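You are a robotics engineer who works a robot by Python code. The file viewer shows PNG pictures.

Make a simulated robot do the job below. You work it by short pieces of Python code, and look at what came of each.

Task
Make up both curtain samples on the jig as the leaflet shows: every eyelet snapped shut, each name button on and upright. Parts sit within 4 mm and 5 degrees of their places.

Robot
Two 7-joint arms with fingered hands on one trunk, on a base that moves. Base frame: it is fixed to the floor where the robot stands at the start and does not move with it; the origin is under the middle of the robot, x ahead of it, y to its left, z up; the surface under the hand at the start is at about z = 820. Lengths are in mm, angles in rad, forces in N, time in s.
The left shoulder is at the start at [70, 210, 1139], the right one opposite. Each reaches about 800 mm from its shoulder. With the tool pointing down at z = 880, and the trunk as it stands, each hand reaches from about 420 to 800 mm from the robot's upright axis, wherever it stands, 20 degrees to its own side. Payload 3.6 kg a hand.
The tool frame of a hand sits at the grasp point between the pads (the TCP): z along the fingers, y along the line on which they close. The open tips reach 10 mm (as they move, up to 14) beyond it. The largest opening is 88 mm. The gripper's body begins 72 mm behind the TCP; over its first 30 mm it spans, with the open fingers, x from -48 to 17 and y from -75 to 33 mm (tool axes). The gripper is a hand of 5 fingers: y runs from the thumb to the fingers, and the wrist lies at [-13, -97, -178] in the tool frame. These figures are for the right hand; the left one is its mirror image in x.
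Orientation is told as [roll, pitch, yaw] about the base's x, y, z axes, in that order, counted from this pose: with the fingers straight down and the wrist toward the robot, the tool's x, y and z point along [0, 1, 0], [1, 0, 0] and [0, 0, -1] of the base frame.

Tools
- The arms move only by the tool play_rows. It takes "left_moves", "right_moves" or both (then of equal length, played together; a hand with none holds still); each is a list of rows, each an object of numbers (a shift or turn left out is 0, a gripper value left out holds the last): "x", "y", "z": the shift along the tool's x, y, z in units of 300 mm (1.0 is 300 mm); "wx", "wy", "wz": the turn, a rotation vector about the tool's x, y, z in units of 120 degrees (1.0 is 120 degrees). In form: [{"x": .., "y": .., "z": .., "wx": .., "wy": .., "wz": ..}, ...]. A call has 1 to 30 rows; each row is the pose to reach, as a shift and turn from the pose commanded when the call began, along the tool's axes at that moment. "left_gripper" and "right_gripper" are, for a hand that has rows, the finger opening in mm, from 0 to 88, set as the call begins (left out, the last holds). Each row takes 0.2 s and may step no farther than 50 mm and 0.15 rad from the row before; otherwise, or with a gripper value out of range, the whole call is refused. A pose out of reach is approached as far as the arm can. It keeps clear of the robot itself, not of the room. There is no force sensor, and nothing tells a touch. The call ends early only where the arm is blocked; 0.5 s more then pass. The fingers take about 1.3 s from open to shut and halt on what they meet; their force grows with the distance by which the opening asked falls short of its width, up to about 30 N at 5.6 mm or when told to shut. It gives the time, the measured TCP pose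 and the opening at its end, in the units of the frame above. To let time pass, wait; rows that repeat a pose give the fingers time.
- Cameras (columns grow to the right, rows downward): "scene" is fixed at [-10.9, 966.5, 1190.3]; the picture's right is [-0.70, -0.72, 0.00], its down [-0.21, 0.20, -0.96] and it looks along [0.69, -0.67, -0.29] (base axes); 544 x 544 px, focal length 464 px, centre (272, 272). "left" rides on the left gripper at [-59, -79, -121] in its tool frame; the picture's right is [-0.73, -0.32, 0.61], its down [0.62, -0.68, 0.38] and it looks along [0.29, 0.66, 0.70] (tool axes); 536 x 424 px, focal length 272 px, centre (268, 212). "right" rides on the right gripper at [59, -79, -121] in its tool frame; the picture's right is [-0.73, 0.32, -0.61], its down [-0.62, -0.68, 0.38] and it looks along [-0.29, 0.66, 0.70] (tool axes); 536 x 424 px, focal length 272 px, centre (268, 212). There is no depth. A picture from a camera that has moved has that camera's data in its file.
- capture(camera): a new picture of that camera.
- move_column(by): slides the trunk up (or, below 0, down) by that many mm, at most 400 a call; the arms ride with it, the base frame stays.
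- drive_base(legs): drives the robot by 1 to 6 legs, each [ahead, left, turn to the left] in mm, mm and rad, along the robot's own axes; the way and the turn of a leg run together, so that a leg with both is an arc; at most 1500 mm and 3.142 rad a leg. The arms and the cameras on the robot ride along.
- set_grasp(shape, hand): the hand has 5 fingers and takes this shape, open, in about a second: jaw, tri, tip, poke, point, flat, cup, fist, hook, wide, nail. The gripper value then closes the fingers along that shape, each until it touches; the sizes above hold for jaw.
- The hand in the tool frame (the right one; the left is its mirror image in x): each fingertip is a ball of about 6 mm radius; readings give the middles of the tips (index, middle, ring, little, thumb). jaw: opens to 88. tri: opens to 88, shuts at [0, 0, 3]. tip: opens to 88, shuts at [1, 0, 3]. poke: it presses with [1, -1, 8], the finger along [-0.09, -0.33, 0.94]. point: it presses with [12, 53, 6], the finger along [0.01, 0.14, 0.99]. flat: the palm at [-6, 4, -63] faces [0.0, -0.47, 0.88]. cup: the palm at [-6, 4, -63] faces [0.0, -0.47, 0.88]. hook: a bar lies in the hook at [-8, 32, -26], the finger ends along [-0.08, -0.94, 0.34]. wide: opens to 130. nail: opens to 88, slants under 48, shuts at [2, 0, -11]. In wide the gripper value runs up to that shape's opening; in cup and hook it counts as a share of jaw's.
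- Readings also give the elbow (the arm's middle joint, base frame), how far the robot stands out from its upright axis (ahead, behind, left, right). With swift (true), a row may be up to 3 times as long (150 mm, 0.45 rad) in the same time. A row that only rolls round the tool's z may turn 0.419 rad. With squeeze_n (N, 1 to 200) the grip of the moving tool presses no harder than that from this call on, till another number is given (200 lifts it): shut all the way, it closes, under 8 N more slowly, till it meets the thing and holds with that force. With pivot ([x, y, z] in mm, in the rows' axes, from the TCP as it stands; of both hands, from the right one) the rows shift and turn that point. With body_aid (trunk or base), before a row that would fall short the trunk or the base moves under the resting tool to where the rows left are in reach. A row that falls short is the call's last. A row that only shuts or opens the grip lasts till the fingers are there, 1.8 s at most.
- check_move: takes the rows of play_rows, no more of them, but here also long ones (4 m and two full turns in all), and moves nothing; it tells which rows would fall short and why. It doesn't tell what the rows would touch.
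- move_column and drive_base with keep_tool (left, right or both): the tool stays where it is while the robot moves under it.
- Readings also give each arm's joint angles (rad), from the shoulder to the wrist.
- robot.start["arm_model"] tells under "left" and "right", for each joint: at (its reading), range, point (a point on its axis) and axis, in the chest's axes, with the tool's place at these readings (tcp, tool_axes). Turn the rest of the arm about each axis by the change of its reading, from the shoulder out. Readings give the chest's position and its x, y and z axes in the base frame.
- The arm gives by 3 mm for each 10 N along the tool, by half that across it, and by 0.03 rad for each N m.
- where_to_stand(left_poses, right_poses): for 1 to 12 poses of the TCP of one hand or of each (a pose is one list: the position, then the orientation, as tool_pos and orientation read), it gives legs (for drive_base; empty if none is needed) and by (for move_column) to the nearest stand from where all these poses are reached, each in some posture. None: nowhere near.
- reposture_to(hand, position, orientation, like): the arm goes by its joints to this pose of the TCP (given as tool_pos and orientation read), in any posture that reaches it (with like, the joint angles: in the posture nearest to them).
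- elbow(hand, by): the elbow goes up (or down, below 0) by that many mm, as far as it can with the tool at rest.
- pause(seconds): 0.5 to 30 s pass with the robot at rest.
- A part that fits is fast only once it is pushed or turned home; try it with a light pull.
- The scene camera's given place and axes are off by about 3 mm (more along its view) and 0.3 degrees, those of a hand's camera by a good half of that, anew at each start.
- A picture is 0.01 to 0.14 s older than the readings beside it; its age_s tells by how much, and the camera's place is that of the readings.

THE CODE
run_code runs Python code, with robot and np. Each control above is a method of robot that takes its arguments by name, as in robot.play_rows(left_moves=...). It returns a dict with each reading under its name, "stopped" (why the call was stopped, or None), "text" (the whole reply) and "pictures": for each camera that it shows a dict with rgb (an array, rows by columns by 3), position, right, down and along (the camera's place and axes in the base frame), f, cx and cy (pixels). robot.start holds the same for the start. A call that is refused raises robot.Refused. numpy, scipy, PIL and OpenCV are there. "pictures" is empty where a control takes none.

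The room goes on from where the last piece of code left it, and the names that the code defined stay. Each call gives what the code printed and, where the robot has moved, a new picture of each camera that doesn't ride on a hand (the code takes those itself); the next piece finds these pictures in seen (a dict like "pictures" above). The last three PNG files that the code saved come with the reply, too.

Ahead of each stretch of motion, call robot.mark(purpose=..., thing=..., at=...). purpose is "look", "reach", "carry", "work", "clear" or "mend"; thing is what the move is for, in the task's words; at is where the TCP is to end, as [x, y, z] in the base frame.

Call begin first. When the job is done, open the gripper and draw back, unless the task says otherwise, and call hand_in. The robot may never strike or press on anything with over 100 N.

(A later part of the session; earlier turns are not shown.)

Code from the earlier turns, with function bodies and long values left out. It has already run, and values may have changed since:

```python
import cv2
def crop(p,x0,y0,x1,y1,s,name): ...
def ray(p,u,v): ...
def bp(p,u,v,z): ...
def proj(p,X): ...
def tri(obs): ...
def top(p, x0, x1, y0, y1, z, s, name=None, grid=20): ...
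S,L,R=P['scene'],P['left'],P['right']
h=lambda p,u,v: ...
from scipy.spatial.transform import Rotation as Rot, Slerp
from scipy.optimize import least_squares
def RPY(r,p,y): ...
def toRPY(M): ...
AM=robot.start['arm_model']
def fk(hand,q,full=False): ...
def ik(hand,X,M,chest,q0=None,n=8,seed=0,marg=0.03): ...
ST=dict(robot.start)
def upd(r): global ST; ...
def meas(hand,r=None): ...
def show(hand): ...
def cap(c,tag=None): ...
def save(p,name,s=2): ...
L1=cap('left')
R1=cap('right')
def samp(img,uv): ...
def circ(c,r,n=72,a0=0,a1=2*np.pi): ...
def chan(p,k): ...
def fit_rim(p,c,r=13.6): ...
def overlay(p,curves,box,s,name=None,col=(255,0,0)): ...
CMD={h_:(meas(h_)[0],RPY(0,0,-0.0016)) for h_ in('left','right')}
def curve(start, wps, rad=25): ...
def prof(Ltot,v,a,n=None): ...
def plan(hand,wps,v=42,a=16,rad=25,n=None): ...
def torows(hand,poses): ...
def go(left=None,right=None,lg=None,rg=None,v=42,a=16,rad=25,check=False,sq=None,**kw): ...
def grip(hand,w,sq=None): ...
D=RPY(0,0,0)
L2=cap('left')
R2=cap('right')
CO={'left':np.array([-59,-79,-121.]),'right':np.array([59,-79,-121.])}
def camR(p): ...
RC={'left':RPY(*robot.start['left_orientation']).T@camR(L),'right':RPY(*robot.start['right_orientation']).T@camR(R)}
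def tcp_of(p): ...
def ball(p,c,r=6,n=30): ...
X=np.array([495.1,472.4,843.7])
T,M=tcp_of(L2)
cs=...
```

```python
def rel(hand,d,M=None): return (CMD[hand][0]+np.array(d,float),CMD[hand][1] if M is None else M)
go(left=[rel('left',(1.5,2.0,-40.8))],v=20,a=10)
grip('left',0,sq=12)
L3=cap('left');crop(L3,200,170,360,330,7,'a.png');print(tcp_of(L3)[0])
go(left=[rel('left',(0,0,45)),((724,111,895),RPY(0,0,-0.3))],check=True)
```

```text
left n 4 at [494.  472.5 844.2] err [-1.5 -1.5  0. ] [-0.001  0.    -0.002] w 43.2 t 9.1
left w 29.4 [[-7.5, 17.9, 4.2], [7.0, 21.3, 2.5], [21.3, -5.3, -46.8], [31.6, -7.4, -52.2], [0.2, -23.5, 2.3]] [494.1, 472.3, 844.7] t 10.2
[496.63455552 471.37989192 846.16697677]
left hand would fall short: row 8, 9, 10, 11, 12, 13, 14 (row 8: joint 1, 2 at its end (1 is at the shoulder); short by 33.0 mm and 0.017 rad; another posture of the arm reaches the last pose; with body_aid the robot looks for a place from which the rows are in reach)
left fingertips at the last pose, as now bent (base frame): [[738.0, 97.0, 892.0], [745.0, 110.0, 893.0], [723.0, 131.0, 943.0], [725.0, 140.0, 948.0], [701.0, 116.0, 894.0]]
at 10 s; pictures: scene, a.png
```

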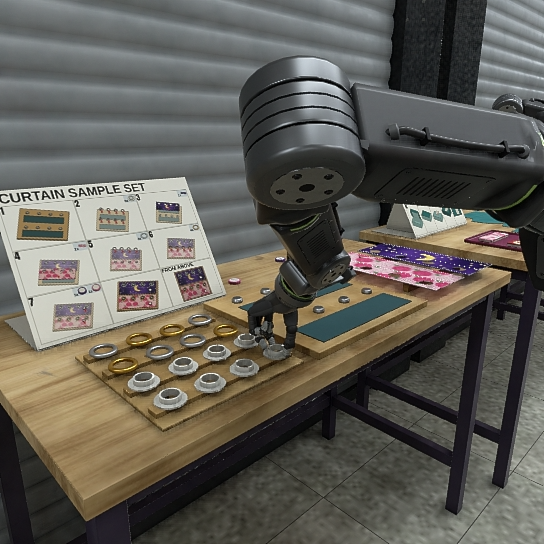

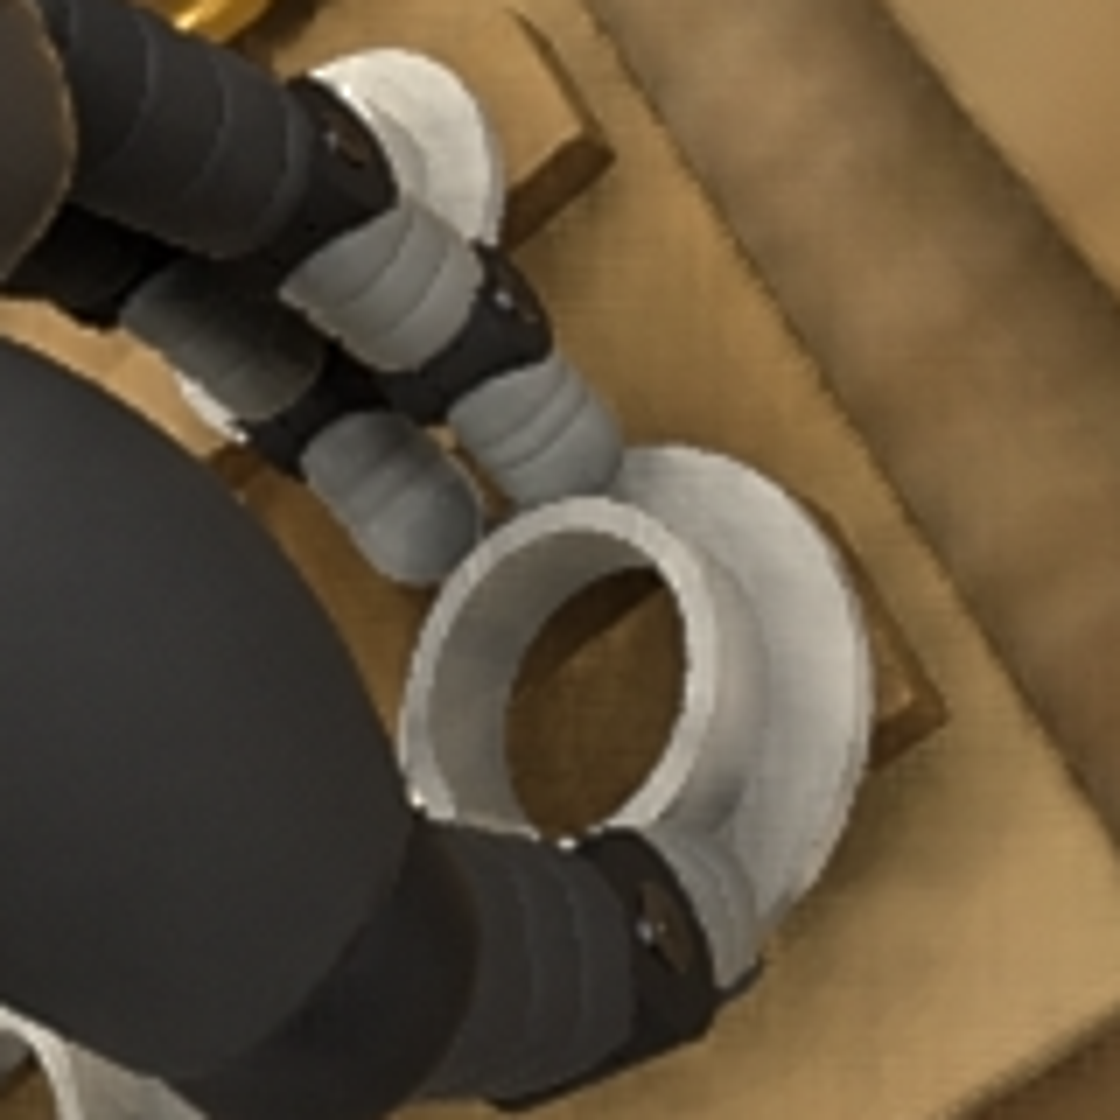

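```python
show('left')
def swivel(hand,X,M,chest,q,dirn,steps=14):
    q=np.array(q,float);out=[]
    for k in range(steps):
        ez=fk(hand,q,True)[2][3][2]+dirn*15
        def f(qq):
            x,r,pts=fk(hand,qq,True);return np.r_[x+chest-X,200*cv2.Rodrigues(r@M.T)[0].ravel(),0.3*(pts[3][2]-ez),0.3*(qq-q)]
        q=least_squares(f,q).x;out.append(q);print(np.round(fk(hand,q,True)[2][3]+chest),np.round(q,2))
    return out
swivel('left',np.array([495,473,890.]),D,np.array(ST['chest position']),ST['left_joint angles'],-1)
def edgepts(p,img,C,Cn,pol,w=3.0):
    # C: 3D pts on the curve, Cn: pts slightly outward; pol=+1: brighter outward
    u=proj(p,C);n=proj(p,Cn)-u
    t=np.roll(u,-1,0)-np.roll(u,1,0);nn=np.stack([t[:,1],-t[:,0]],1);nn/=np.linalg.norm(nn,axis=1)[:,None];nn*=np.sign((nn*n).sum(1))[:,None]
    s=np.arange(-w,w+.01,.1);pr=samp(img,u[:,None]+s[None,:,None]*nn[:,None]+.6*nn[:,None])-samp(img,u[:,None]+s[None,:,None]*nn[:,None]-.6*nn[:,None])
    pr=pr*pol if pol else np.abs(pr)
    from scipy.ndimage import gaussian_filter1d
    pr=gaussian_filter1d(pr,3,axis=1,mode='nearest');k=pr.argmax(1)
    return u+s[k][:,None]*nn,nn,pr.max(1)*((k>0)&(k<len(s)-1))
def circ3(x,r,dz,a):
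    Q=Rot.from_rotvec([x[3],x[4],0]).as_matrix()
    return np.stack([r*np.cos(a),r*np.sin(a),np.full(len(a),dz)],-1)@Q.T+x[:3]
def fit_model(p,x0,curves,prior=None,thr=8,its=(5,3,2,1.5)):
    x=np.array(x0,float)
    for w in its:
        E=[]
        for r,dz,a0,a1,ch,pol in curves:
            a=np.radians(np.arange(a0-4,a1+4.1,4));e,nn,st=edgepts(p,chan(p,ch),circ3(x,r,dz,a),circ3(x,r+.5,dz,a),pol,w)
            ok=st>thr;ok[0]=ok[-1]=False;E.append((r,dz,a[ok],e[ok],nn[ok]))
        def f(x):
            res=[((proj(p,circ3(x,r,dz,a))-e)*nn).sum(1) for r,dz,a,e,nn in E]
            if prior is not None:res.append((x-prior[0])/prior[1])
            return np.concatenate(res)
        s=least_squares(f,x,loss='soft_l1',f_scale=.3,x_scale=[1,1,1,.03,.03]);x=s.x
    return x,np.median(np.abs(s.fun)),len(s.fun)
BC=[(12.4,0,-150,150,'white',1),(15,0,-130,-90,'white',-1),(23.3,-8,-135,-25,'rb',1),(15,0,70,130,'rb',1)]
def showbase(p,x,name,s=7):
    a=np.linspace(0,2*np.pi,50);u=proj(p,x[:3])
    overlay(p,[circ3(x,12.4,0,a),circ3(x,15,0,a),circ3(x,15,-8,a),circ3(x,23.3,-8,a),circ3(x,12.4,-10,a)],(u[0]-60,u[1]-60,u[0]+70,u[1]+70),s,name)
c,_=fit_rim(L3,[495,472,843.7]);x,e,n=fit_model(L3,np.r_[c,0,0],BC);print(c,np.round(x,3),e,n);showbase(L3,x,'a.png')
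x2,e,n=fit_model(L2,[495.2,472.4,843.7,0,0],BC);print(np.round(x2,3),e,n);showbase(L2,x2,'b.png')
```

```text
left [494.1, 472.3, 844.7] [-0.001, 0.0, -0.002] w 29.4 q [-0.965, 1.923, 0.41, 2.314, 0.515, -0.827, 1.552] elb [251.9, 683.4, 1186.9] chest [72.4, 188.4, 1141.8] t 10.2
[ 220.  693. 1173.] [-0.92  1.79  0.57  2.36  0.74 -0.93  1.29]
[ 215.  695. 1158.] [-1.1   1.75  0.76  2.36  0.75 -0.97  1.24]
[ 210.  697. 1143.] [-1.37  1.71  1.06  2.36  0.75 -1.01  1.19]
[ 205.  697. 1128.] [-1.76  1.7   1.47  2.36  0.76 -1.05  1.15]
[ 201.  697. 1113.] [-2.18  1.7   1.91  2.36  0.76 -1.09  1.1 ]
[ 197.  696. 1098.] [-2.5   1.73  2.26  2.36  0.76 -1.12  1.05]
[ 193.  694. 1083.] [-2.71  1.77  2.49  2.36  0.76 -1.16  1.01]
[ 190.  691. 1068.] [-2.85  1.81  2.65  2.36  0.76 -1.2   0.97]
[ 187.  688. 1053.] [-2.93  1.86  2.76  2.36  0.75 -1.24  0.92]
[ 184.  683. 1038.] [-2.99  1.91  2.84  2.36  0.75 -1.28  0.88]
[ 182.  678. 1023.] [-3.03  1.96  2.9   2.36  0.74 -1.32  0.84]
[ 180.  671. 1008.] [-3.06  2.02  2.96  2.36  0.73 -1.36  0.79]
[178. 663. 993.] [-3.08  2.08  3.    2.36  0.71 -1.4   0.74]
[177. 655. 978.] [-3.1   2.14  3.04  2.36  0.7  -1.44  0.7 ]
[495.86952038 471.55811338 843.7       ] [4.93551e+02 4.70569e+02 8.47011e+02 4.00000e-02 3.70000e-02] 0.22569560899290325 113
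[4.93787e+02 4.71243e+02 8.47177e+02 4.40000e-02 1.10000e-02] 0.17970826700971002 113
at 10 s; pictures: a.png, b.png
```

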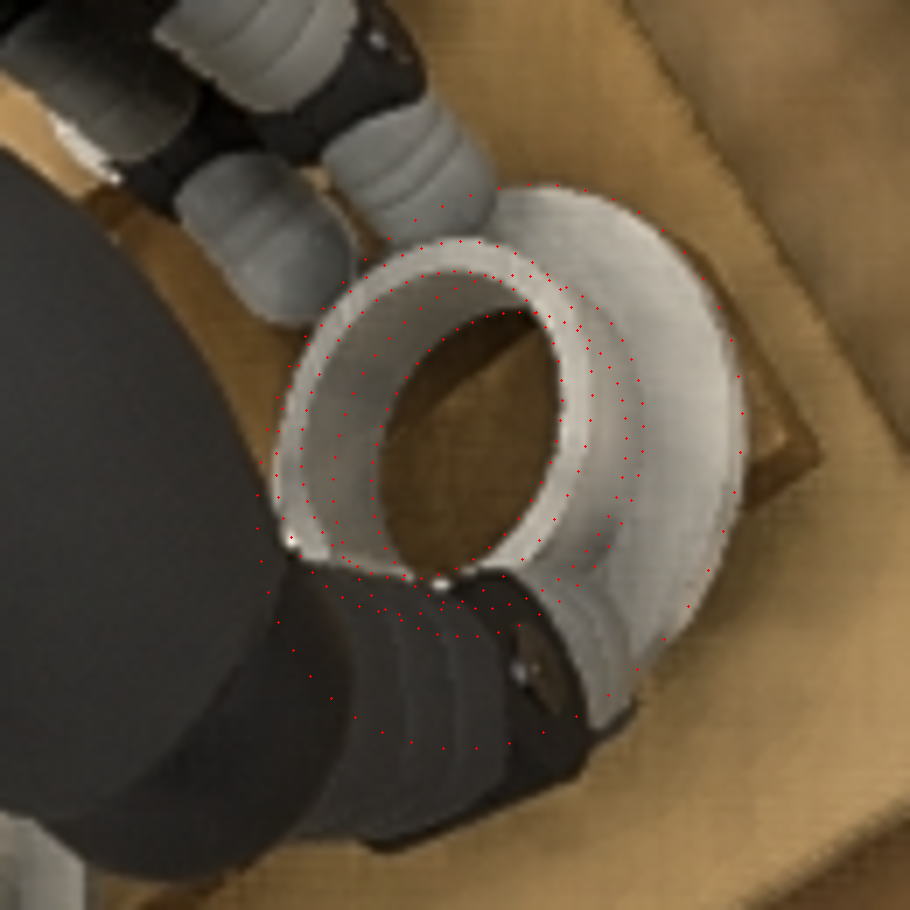

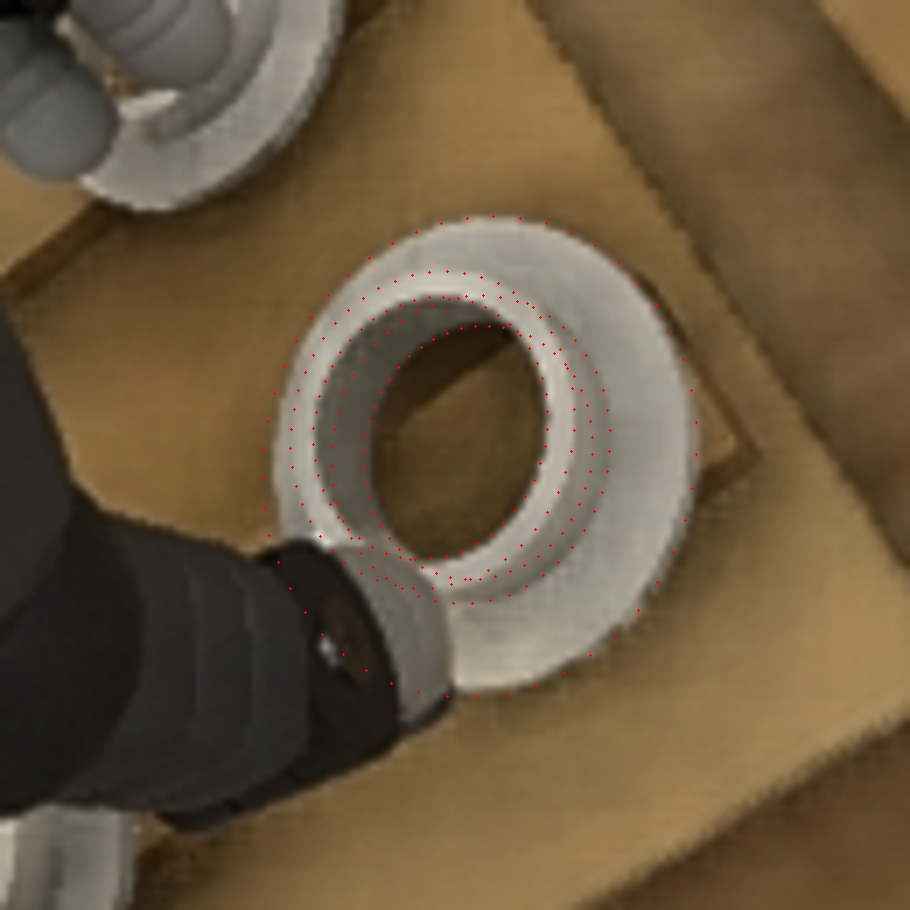

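```python
chest=np.array(ST['chest position'])
def ik_near(hand,X,M,chest,q,w=0.5):
    q=np.array(q,float);lo,hi=np.array(AM[hand]['range']).T
    def f(qq):
        x,r=fk(hand,qq);return np.r_[x+chest-X,200*cv2.Rodrigues(r@M.T)[0].ravel(),w*(qq-q)]
    s=least_squares(f,np.clip(q,lo+.03,hi-.03),bounds=(lo+.02,hi-.02));return s.x,np.linalg.norm(s.fun[:6])
qa,_=ik_near('left',np.array([495,473,905.]),D,chest,ST['left_joint angles'])
for X,yaw,like in [((724,111,900),-.3,[1.7,-.2,-2.4,.9,1.7,-.5,.9]),((725,362,900),0,[1.8,.4,-2.3,1.4,1.2,-.6,1.3]),((567,362,900),0,[1.7,.8,-2.1,2.1,.8,-.9,1.4])]:
    qb,e=ik_near('left',np.array(X,float),RPY(0,0,yaw),chest,like);print(X,np.round(qb,2),round(e,2))
    for t in np.linspace(0,1,9):
        x,r=fk('left',qa+(qb-qa)*t);print('   ',np.round(x+chest),np.round(toRPY(r),2))
# dims of the base from L2 (level, rim z known)
x=np.array([495.2,472.4,843.7,0,0])
def fitcircle(p,x,r,dz,a0,a1,ch,pol,w=2):
    a=np.radians(np.arange(a0-4,a1+4.1,3));e,nn,st=edgepts(p,chan(p,ch),circ3(x,r,dz,a),circ3(x,r+.5,dz,a),pol,w);ok=st>5;ok[0]=ok[-1]=False
    return a[ok],e[ok],nn[ok]
defs=[(12.4,0,-150,150,'white',1),(15,0,-150,-80,'white',-1),(23,-8,-75,-10,'rb',1),(23,-8,-180,-80,'white',-1),(23,-8,0,110,'rb',1),(12.4,-10,-20,90,'rb',-1),(15,-8,-150,-80,'white',1)]
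E=[fitcircle(L2,x,*d) for d in defs]
def f(v):
    xx=np.r_[v[:2],843.7,0,0];dd=[(v[2],0),(v[3],0),(v[4],v[5]),(v[4],v[5]),(v[4],v[5]),(v[2],v[6]),(v[3],v[7])]
    return np.concatenate([((proj(L2,circ3(xx,r,dz,a))-e)*nn).sum(1) for (r,dz),(a,e,nn) in zip(dd,E)])
s=least_squares(f,[495.2,472.4,12.4,15,23,-8,-10,-8],loss='soft_l1',f_scale=.2);print(np.round(s.x,2),np.median(abs(s.fun)),[len(e[0]) for e in E])
```

```text
(724, 111, 900) [ 1.8  -0.14 -2.35  0.97  1.73 -0.6   0.92] 0.0
    [495. 473. 905.] [ 0. -0.  0.]
    [495. 537. 866.] [-0.19  0.1   0.3 ]
    [499. 523. 807.] [-0.42  0.27  0.42]
    [521. 437. 760.] [-0.65  0.44  0.34]
    [547. 314. 745.] [-0.83  0.53  0.12]
    [562. 199. 754.] [-0.86  0.52 -0.11]
    [580. 125. 770.] [-0.69  0.44 -0.24]
    [633. 103. 803.] [-0.38  0.28 -0.28]
    [724. 111. 900.] [ 0.  -0.  -0.3]
(725, 362, 900) [ 1.88  0.5  -2.31  1.41  1.29 -0.66  1.17] 0.0
    [495. 473. 905.] [ 0. -0.  0.]
    [499. 529. 886.] [-0.12  0.04  0.24]
    [506. 537. 852.] [-0.28  0.12  0.37]
    [524. 499. 817.] [-0.43  0.22  0.37]
    [552. 432. 797.] [-0.55  0.29  0.28]
    [581. 362. 793.] [-0.57  0.3   0.15]
    [613. 317. 802.] [-0.48  0.26  0.04]
    [659. 316. 829.] [-0.27  0.17 -0.01]
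    [725. 362. 900.] [ 0. -0.  0.]
(567, 362, 900) [ 1.87  0.88 -2.15  2.15  0.83 -1.05  1.55] 0.0
    [495. 473. 905.] [ 0. -0.  0.]
    [492. 510. 901.] [-0.07  0.    0.18]
    [491. 513. 889.] [-0.17  0.03  0.29]
    [499. 487. 875.] [-0.28  0.07  0.32]
    [511. 441. 868.] [-0.36  0.11  0.28]
    [524. 389. 869.] [-0.39  0.12  0.19]
    [533. 350. 875.] [-0.34  0.11  0.09]
    [546. 338. 883.] [-0.2   0.07  0.02]
    [567. 362. 900.] [-0.  0. -0.]
[495.47 472.57  12.75  15.56  23.31  -8.11 -10.84  -8.16] 0.09527384397339964 [97, 25, 23, 34, 29, 38, 25]
at 10 s; pictures: none, as the robot has not moved
```

```python
robot.mark(purpose='carry',thing='first white eyelet base',at=[568,364,846])
go(left=[rel('left',(0,0,75))],v=30,a=12)
r=upd(robot.reposture_to(hand='left',position=[568,364,912],orientation=[0,0,0],like=[1.87,0.88,-2.15,2.15,0.83,-1.05,1.55]))
CMD['left']=(np.array([568,364,912.]),D);show('left');print(r['text'][:300])
L4=cap('left');save(L4,'a.png');print(tcp_of(L4)[0],toRPY(tcp_of(L4)[1]))
```

```text
left n 5 at [495.1 472.2 919.4] err [-0.4 -1.8  0.2] [-0.001  0.002 -0.002] w 0.0 t 11.9
left [569.0, 362.8, 912.6] [-0.006, 0.002, 0.004] w 0.0 q [1.855, 0.911, -2.068, 2.164, 0.881, -1.1, 1.491] elb [343.8, 626.6, 1181.2] chest [71.1, 188.0, 1136.9] t 16.0
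clock: 16.0
left_tool_pos: [569.0, 362.8, 912.6]
left_orientation: [-0.006, 0.002, 0.004]
left_grip_width: 0.0
left_shape: tri
left_fingertips: [[-6.8, 1.2, 3.1], [7.2, 2.3, 3.2], [20.6, -4.3, -54.3], [31.4, -4.7, -58.2], [0.1, 1.5, 1.4]]
left_joint angles: [1.855, 0.911, -2.068, 2.164, 0.881, -1.1,
[568.62621308 363.26045425 913.33539334] [-0.0035804  -0.00058026  0.00245651]
at 16 s; pictures: scene, a.png
```

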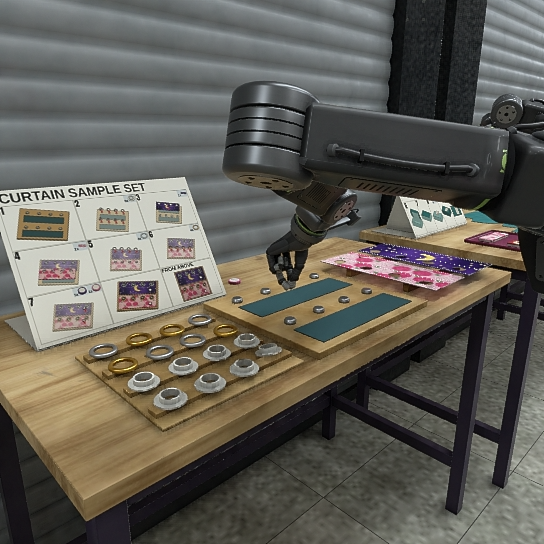

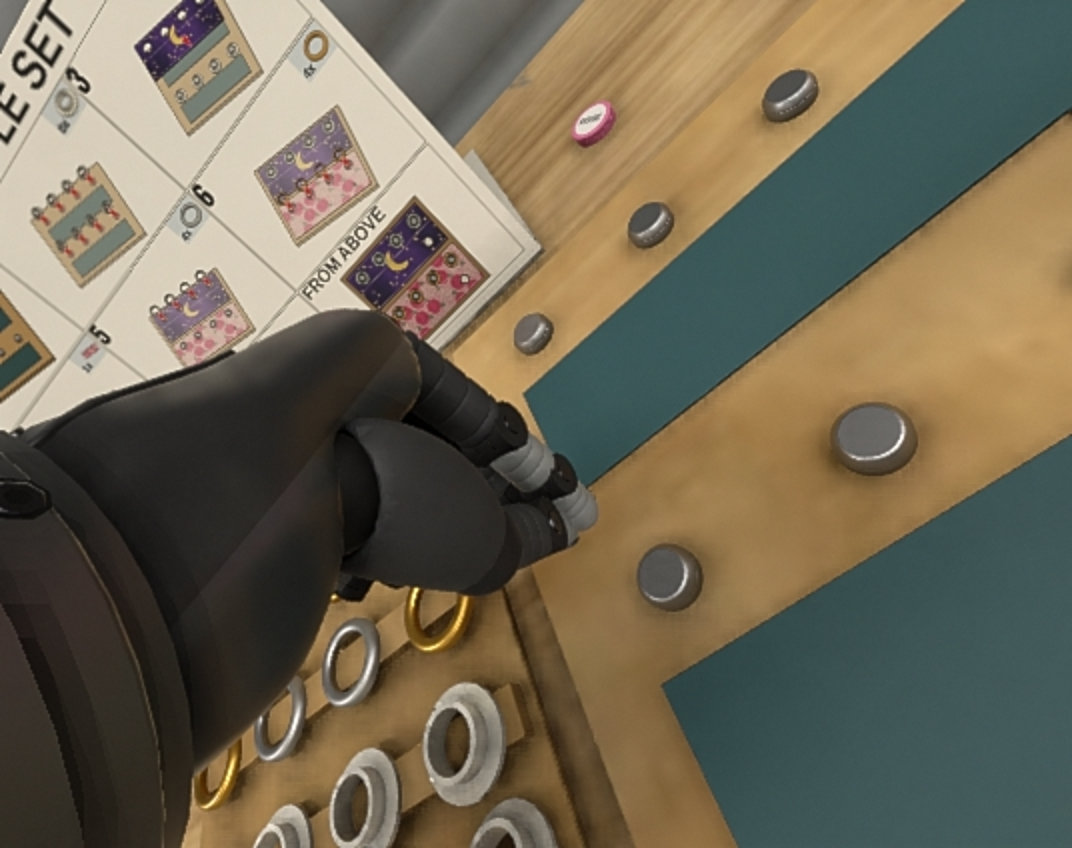

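```python
S1=seen['scene'];crop(S1,215,315,315,385,12,'a.png');crop(L4,190,320,320,424,9,'b.png')
print(ST['left_fingertips'])
```

```text
[[-6.8, 1.2, 3.1], [7.2, 2.3, 3.2], [20.6, -4.3, -54.3], [31.4, -4.7, -58.2], [0.1, 1.5, 1.4]]
at 16 s; pictures: a.png, b.png
```

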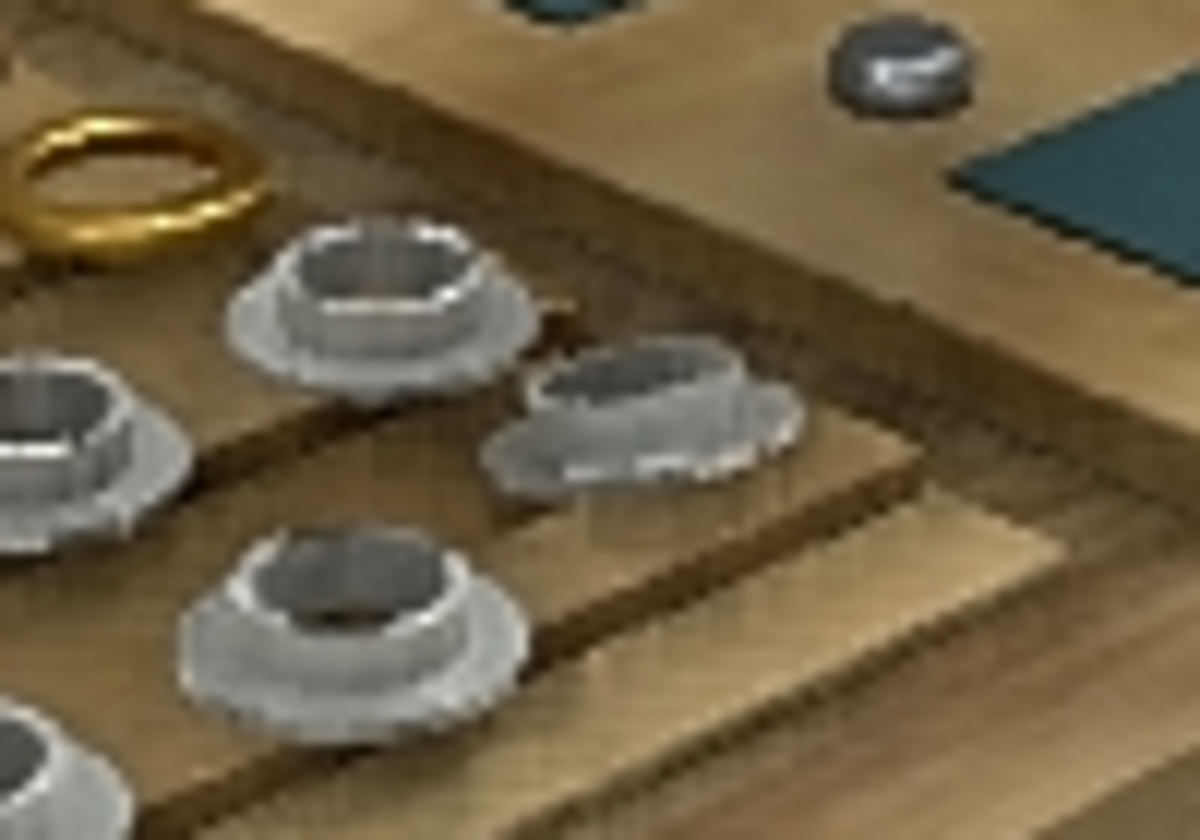

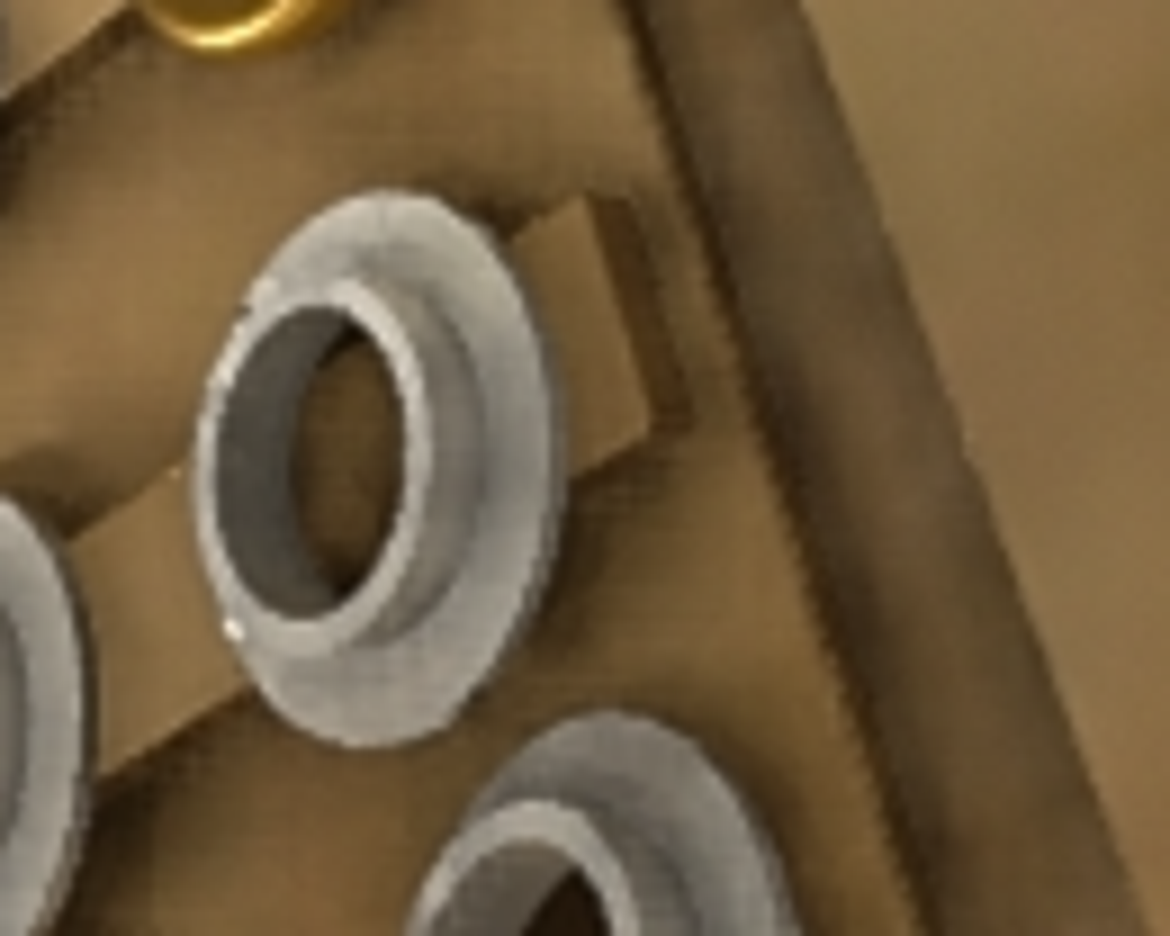

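```python
from scipy.spatial import ConvexHull
def hullpts(p,C3,step=1.5):
    u=proj(p,C3);h_=ConvexHull(u);v=u[h_.vertices];v=np.r_[v,v[:1]];V=C3[np.r_[h_.vertices,h_.vertices[0]]]
    s=np.r_[0,np.cumsum(np.linalg.norm(np.diff(v,axis=0),axis=1))];t=np.arange(0,s[-1],step)
    return np.stack([np.interp(t,s,V[:,k]) for k in range(3)],1)
def pegmodel(c,d):
    rt,rb,hc,hh=d
    return np.r_[circ(c,rt,48),circ(c-[0,0,hc],rb,48),circ(c-[0,0,hh],rb,48)]
def sil_edges(p,C3,ch,pol,w):
    H=hullpts(p,C3);u=proj(p,H);cen=C3.mean(0)
    e,nn,st=edgepts(p,chan(p,ch),H,H+(H-cen)*.05,pol,w);ok=(st>4)&(e[:,0]>2)&(e[:,1]>2)&(e[:,0]<p['rgb'].shape[1]-2)&(e[:,1]<p['rgb'].shape[0]-2)
    return e[ok],nn[ok]
def sil_res(p,C3,e,nn):
    return (proj(p,C3)@nn.T).max(0)-(e*nn).sum(1)
def chan(p,k):
    key='_'+k
    if key not in p:
        a=p['rgb'].astype(float)
        p[key]={'white':a.min(2),'gray':a.mean(2),'rb':(a[...,0]-a[...,2])/(a.sum(2)+30)*300,'red':a[...,0],'rmb':a[...,0]-a[...,2]}[k]
    return p[key]
PEG={f'{r}{i+1}':np.array([x,363.5-84*i,845.]) for r,x in(('F',568),('B',728)) for i in range(4)}
views={'L':(L,['F1','F2','F3','B1','B2','B3']),'L1':(L1,['F1','B1']),'L2':(L2,['F1','F2','B1']),'L4':(L4,['F1','F2','B1','B2','B3']),'R':(R,['B1','B2','B3','B4','F3','F4']),'R1':(R1,['F1','F2','F3','F4','B1','B2','B3'])}
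dims=np.array([9.7,12,4,9.5])
def fit_peg(p,c,d=None,its=(5,3,2)):
    d=dims if d is None else d;c=np.array(c,float)
    for w in its:
        e,nn=sil_edges(p,pegmodel(c,d),'rmb',1,w)
        s=least_squares(lambda x:sil_res(p,pegmodel(np.r_[x,c[2]],d),e,nn),c[:2],loss='soft_l1',f_scale=.3);c=np.r_[s.x,c[2]]
    return c,np.median(abs(s.fun)),e,nn
OBS=[]
for k,(p,ns) in views.items():
    for n_ in ns:
        c,r_,e,nn=fit_peg(p,PEG[n_]);print(k,n_,np.round(c,1),round(r_,2));OBS.append((k,n_,c,e,nn))
overlay(L4,[pegmodel(o[2],dims) for o in OBS if o[0]=='L4'],(240,20,480,320),4,'a.png');
```

```text
L F1 [568.8 362.6 845. ] 0.3
L F2 [569.6 277.5 845. ] 0.2
L F3 [570.5 192.1 845. ] 0.2
L B1 [729.7 363.2 845. ] 0.27
L B2 [730.5 278.  845. ] 0.25
L B3 [731.5 192.5 845. ] 0.2
L1 F1 [569.6 362.5 845. ] 0.11
L1 B1 [730.5 362.6 845. ] 0.2
L2 F1 [569.4 362.8 845. ] 0.19
L2 F2 [569.9 277.9 845. ] 0.2
L2 B1 [730.3 362.9 845. ] 0.11
L4 F1 [568.8 362.8 845. ] 0.12
L4 F2 [569.1 278.2 845. ] 0.24
L4 B1 [728.9 363.8 845. ] 0.21
L4 B2 [729.7 278.8 845. ] 0.13
L4 B3 [730.4 193.6 845. ] 0.19
R B1 [730. 365. 845.] 0.22
R B2 [730.2 279.7 845. ] 0.27
R B3 [730.3 194.6 845. ] 0.31
R B4 [730.9 109.2 845. ] 0.31
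R F3 [569.6 193.9 845. ] 0.33
R F4 [569.8 108.9 845. ] 0.51
R1 F1 [570.5 362.8 845. ] 0.31
R1 F2 [567.6 278.3 845. ] 0.66
R1 F3 [568. 193. 845.] 0.16
R1 F4 [568.5 107.8 845. ] 0.11
R1 B1 [726.9 363.1 845. ] 0.21
R1 B2 [727.2 278.2 845. ] 0.29
R1 B3 [727.9 193.5 845. ] 0.32
at 16 s; pictures: a.png
```

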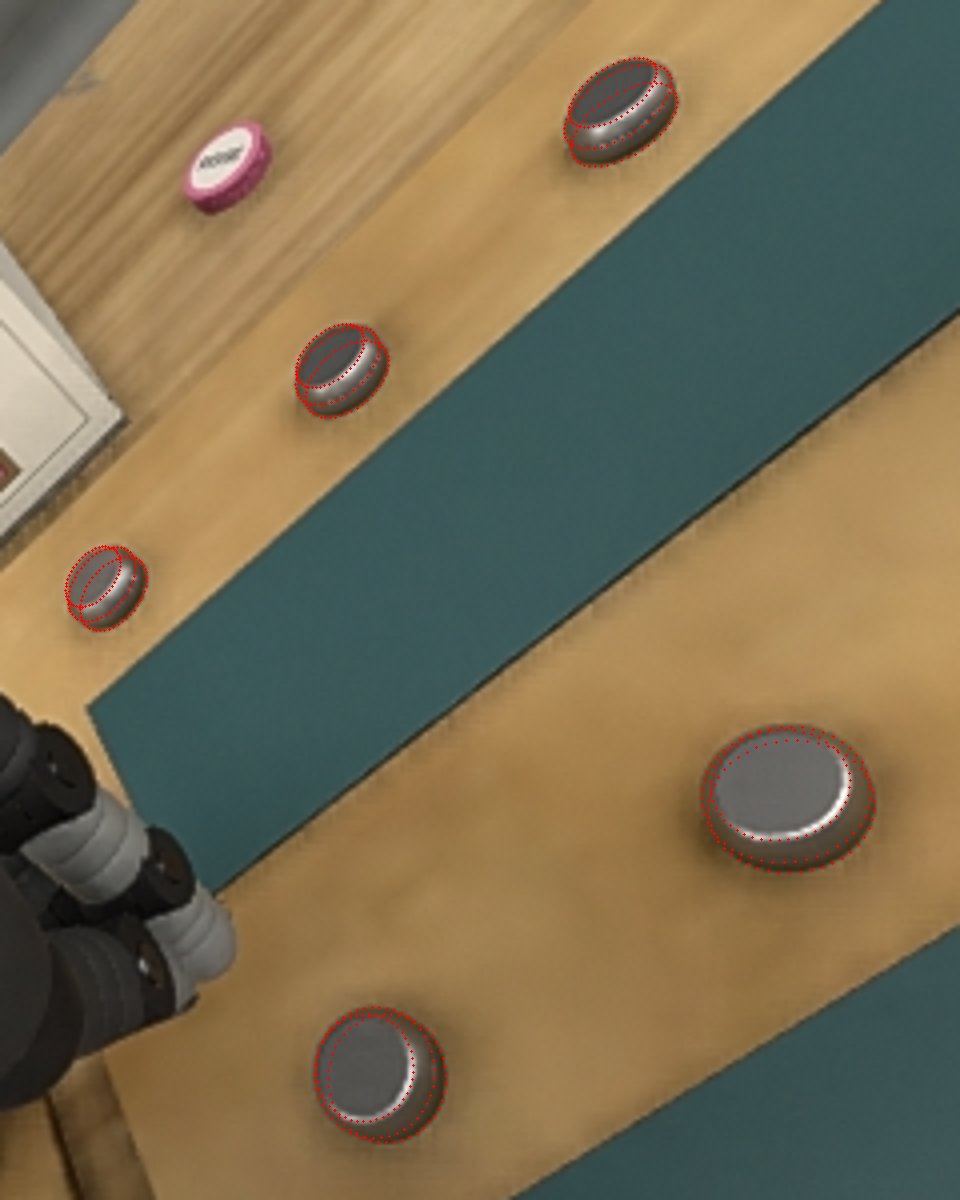

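```python
PEG={f'{r}{i+1}':np.array([x+.25*i,y-85*i,845.2]) for r,x,y in(('F',569.1,362.8),('B',729.3,363.3)) for i in range(4)}
BXY=[(495,472.3),(491,547.1),(491.3,613.3),(494.3,678),(561.3,481),(561.2,547.3),(560.8,613.4),(561.1,681.7)]
Xh=np.array([491,548,878.])
rows=torows('left',[(Xh,D),(Xh-[0,0,42],D),(Xh,D),(np.array([730,108,890.]),RPY(0,0,-.3)),(np.array([730,108,845.]),RPY(0,0,-.3)),(np.array([730,108,890.]),RPY(0,0,-.3)),(np.array([494,678,880.]),D),(np.array([494,678,836.]),D),(np.array([494,678,880.]),D),(np.array([730,193,890.]),RPY(0,0,-.2))])
print(robot.check_move(left_moves=rows)['text'])
robot.mark(purpose='reach',thing='white eyelet base',at=[491,547,836])
go(left=[(Xh,D)],lg=56);show('left');print(ST['left_fingertips'])
L5=cap('left');save(L5,'a.png');print(tcp_of(L5)[0],toRPY(tcp_of(L5)[1]))
BC=[(12.7,0,-150,150,'white',1),(15.55,0,-130,-90,'white',-1),(23.3,-8.1,-135,-25,'rb',1),(23.3,-8.1,60,110,'rb',1)]
c,_=fit_rim(L5,[491,547,843.7],14.1);x,e,n=fit_model(L5,np.r_[c,0,0],BC,prior=(np.r_[c,0,0],np.array([9,9,.1,.001,.001])));print(c,np.round(x,3),e,n)
def showbase(p,x,name,s=7):
    a=np.linspace(0,2*np.pi,50);u=proj(p,x[:3])
    overlay(p,[circ3(x,12.7,0,a),circ3(x,15.55,0,a),circ3(x,15.55,-8.1,a),circ3(x,23.3,-8.1,a),circ3(x,12.7,-10.8,a)],(u[0]-60,u[1]-60,u[0]+70,u[1]+70),s,name)
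showbase(L5,x,'b.png')
```

```text
every row is in reach
left fingertips at the last pose, as now bent (base frame): [[730.0, 186.0, 887.0], [735.0, 200.0, 887.0], [730.0, 214.0, 944.0], [731.0, 224.0, 948.0], [731.0, 193.0, 889.0]]
left n 8 at [491.1 547.5 879.9] err [ 0.1 -0.5  1.9] [0. 0. 0.] w 58.2 t 18.2
left [491.1, 547.5, 879.9] [0.0, 0.0, 0.0] w 58.2 q [1.836, 1.644, -2.126, 2.255, 0.88, -0.874, 0.864] elb [147.8, 707.6, 1122.8] chest [73.2, 188.5, 1138.2] t 18.2
[[-8.9, 33.5, 3.0], [6.9, 34.2, 3.4], [21.1, -5.7, -47.2], [30.9, -6.7, -51.8], [0.2, -35.0, 2.9]]
[491.0975323  547.77310331 878.48164686] [ 0.00118648 -0.00141062 -0.00215083]
[489.93052044 547.24254827 843.7       ] [490.335 547.195 843.709  -0.     -0.   ] 0.11418193011782696 128
at 18 s; pictures: scene, a.png, b.png
```

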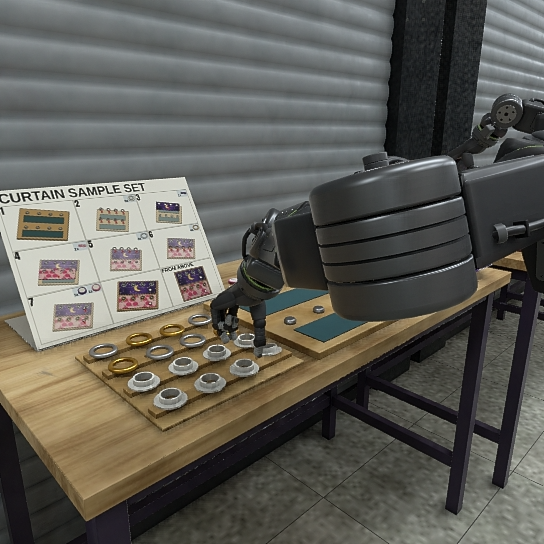

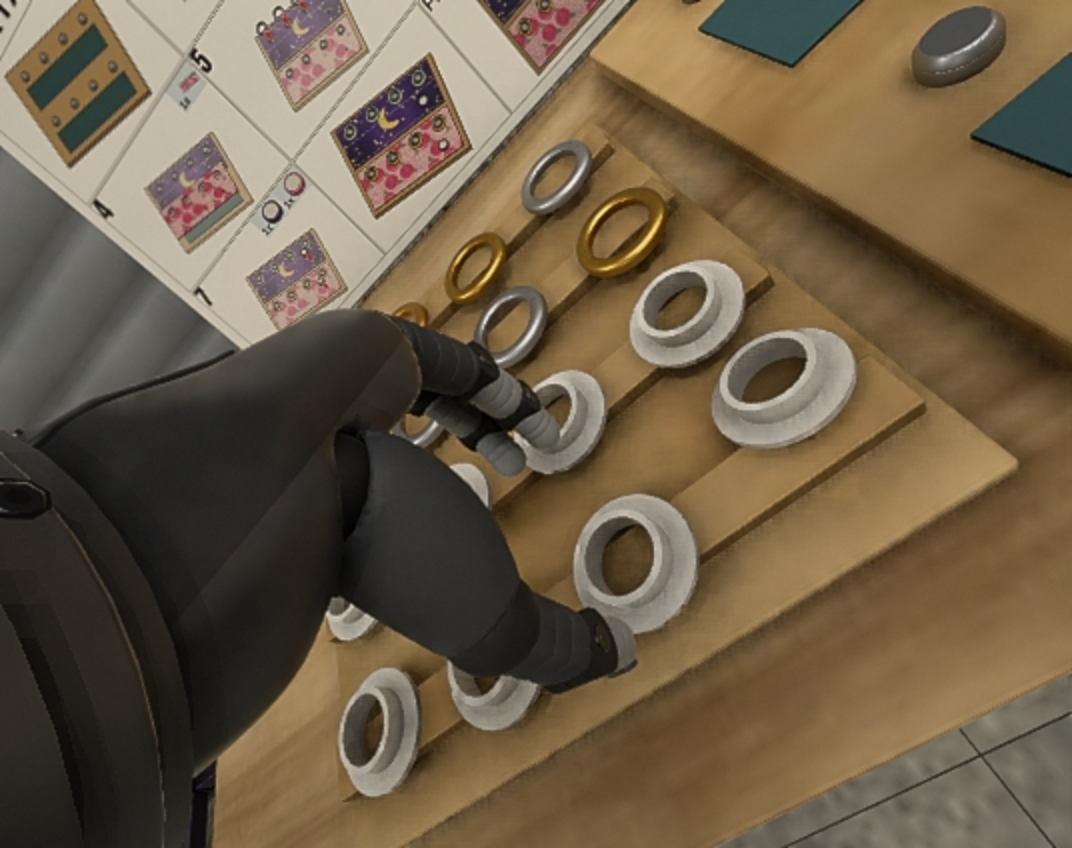

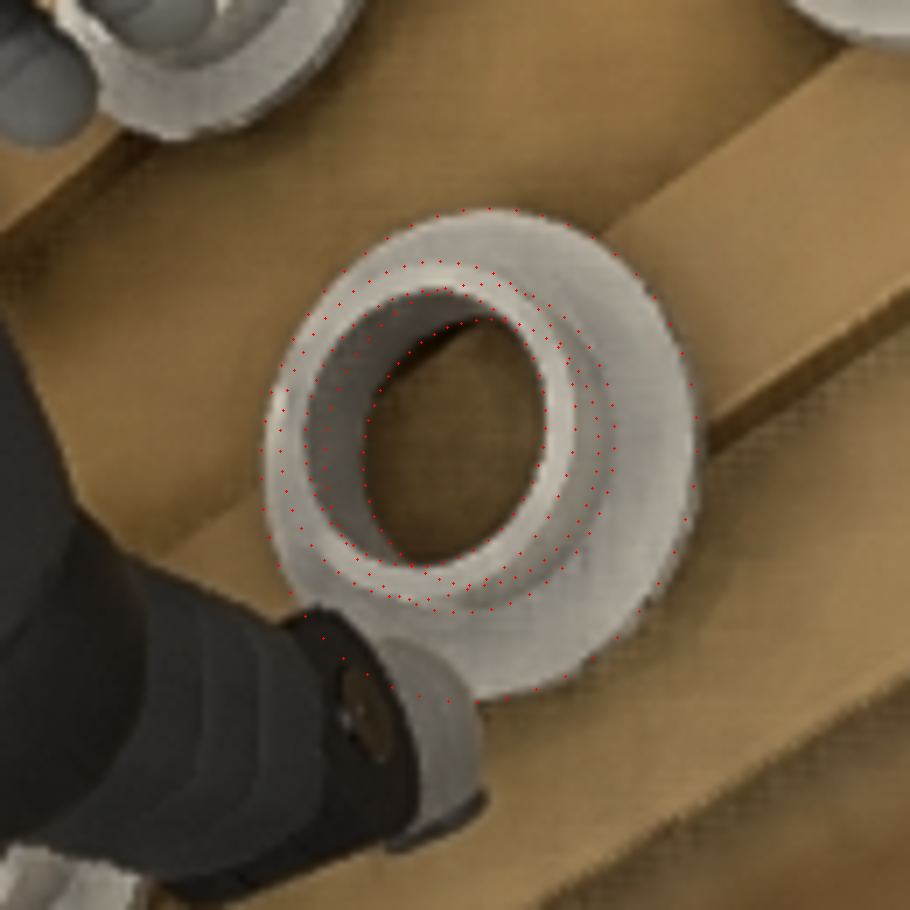

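```python
go(left=[rel('left',(-0.4,-0.6,-42.8))],v=20,a=10)
grip('left',0,sq=5)
L6=cap('left');print(tcp_of(L6)[0])
robot.mark(purpose='carry',thing='white eyelet base',at=[730,108,845])
go(left=[rel('left',(0,0,30))],v=12,a=6);print(ST['left_fingertips'])
L7=cap('left');print(tcp_of(L7)[0])
BCH=[(12.7,0,-150,150,'white',1),(15.55,0,-130,-90,'white',-1),(23.3,-8.1,-125,-35,'rb',1),(15.55,0,60,120,'rb',1)]
for p,nm in((L6,'a.png'),(L7,'b.png')):
    T,M=tcp_of(p);c,_=fit_rim(p,T+[0,0,7.5],14.1);x,e,n=fit_model(p,np.r_[c,0,0],BCH);print(np.round(x[:3]-T,2),np.round(x[3:],3),e,n);showbase(p,x,nm)
```

```text
left n 4 at [491.1 547.4 836.4] err [0.5 0.  1.2] [ 0.  0. -0.] w 58.1 t 19.5
left w 40.1 [[-6.9, 20.6, 4.0], [6.7, 21.0, 2.8], [21.1, -5.7, -47.2], [30.9, -6.7, -51.8], [-0.3, -30.9, 3.8]] [491.3, 547.2, 836.4] t 20.8
[490.40925815 545.86465435 836.21963369]
left n 5 at [490.1 547.3 864.5] err [-0.5 -0.1 -0.7] [ 0.  0. -0.] w 1.0 t 22.5
[[-7.1, 2.6, 4.2], [7.3, 4.2, 3.8], [21.1, -5.7, -47.2], [30.9, -6.7, -51.8], [-0.1, -11.2, 2.4]]
[490.22052949 547.40809787 865.69944701]
[-3.71  0.53 10.1 ] [ 0.032 -0.088] 0.12065518791885538 82
[ -5.6  -18.51  24.06] [-0.245  0.425] 0.31282110669030905 28
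at 22 s; pictures: scene, a.png, b.png
```

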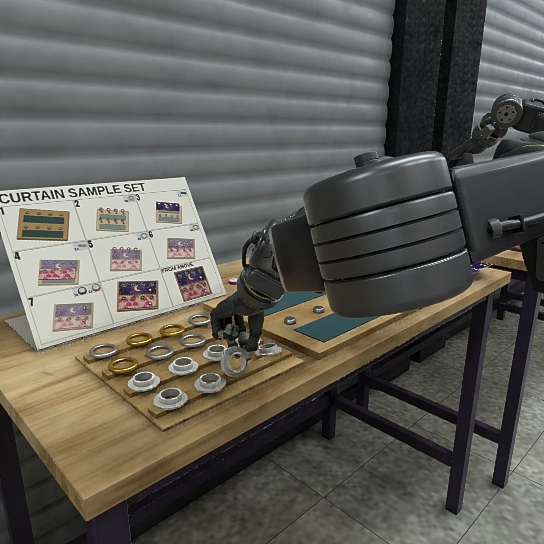

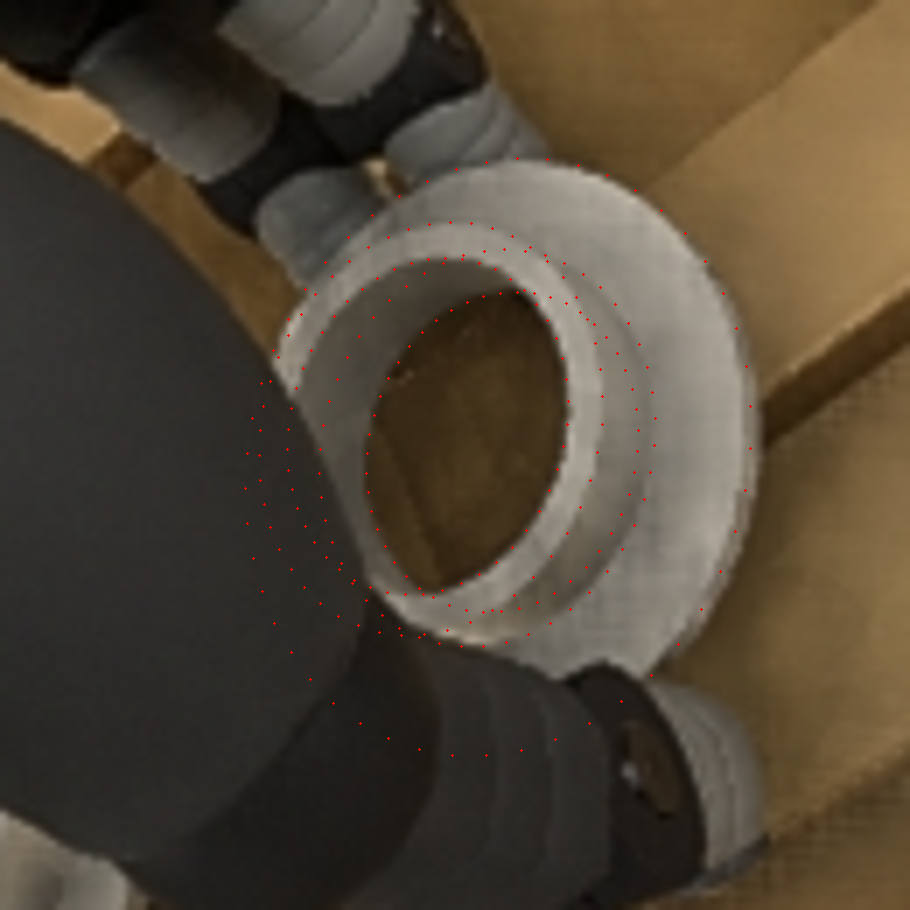

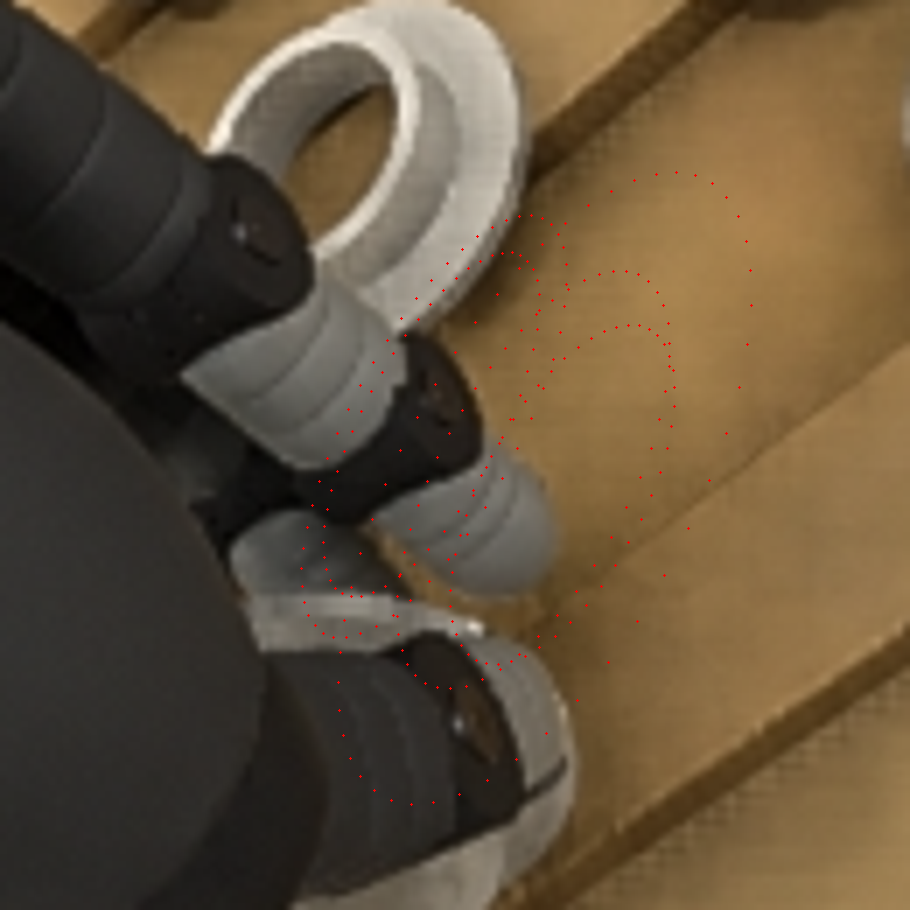

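```python
S2=cap('scene');crop(S2,195,310,295,400,12,'a.png');crop(L7,220,190,380,350,7,'b.png');crop(L6,220,170,380,330,7,'c.png')
```

```text
at 22 s; pictures: a.png, b.png, c.png
```

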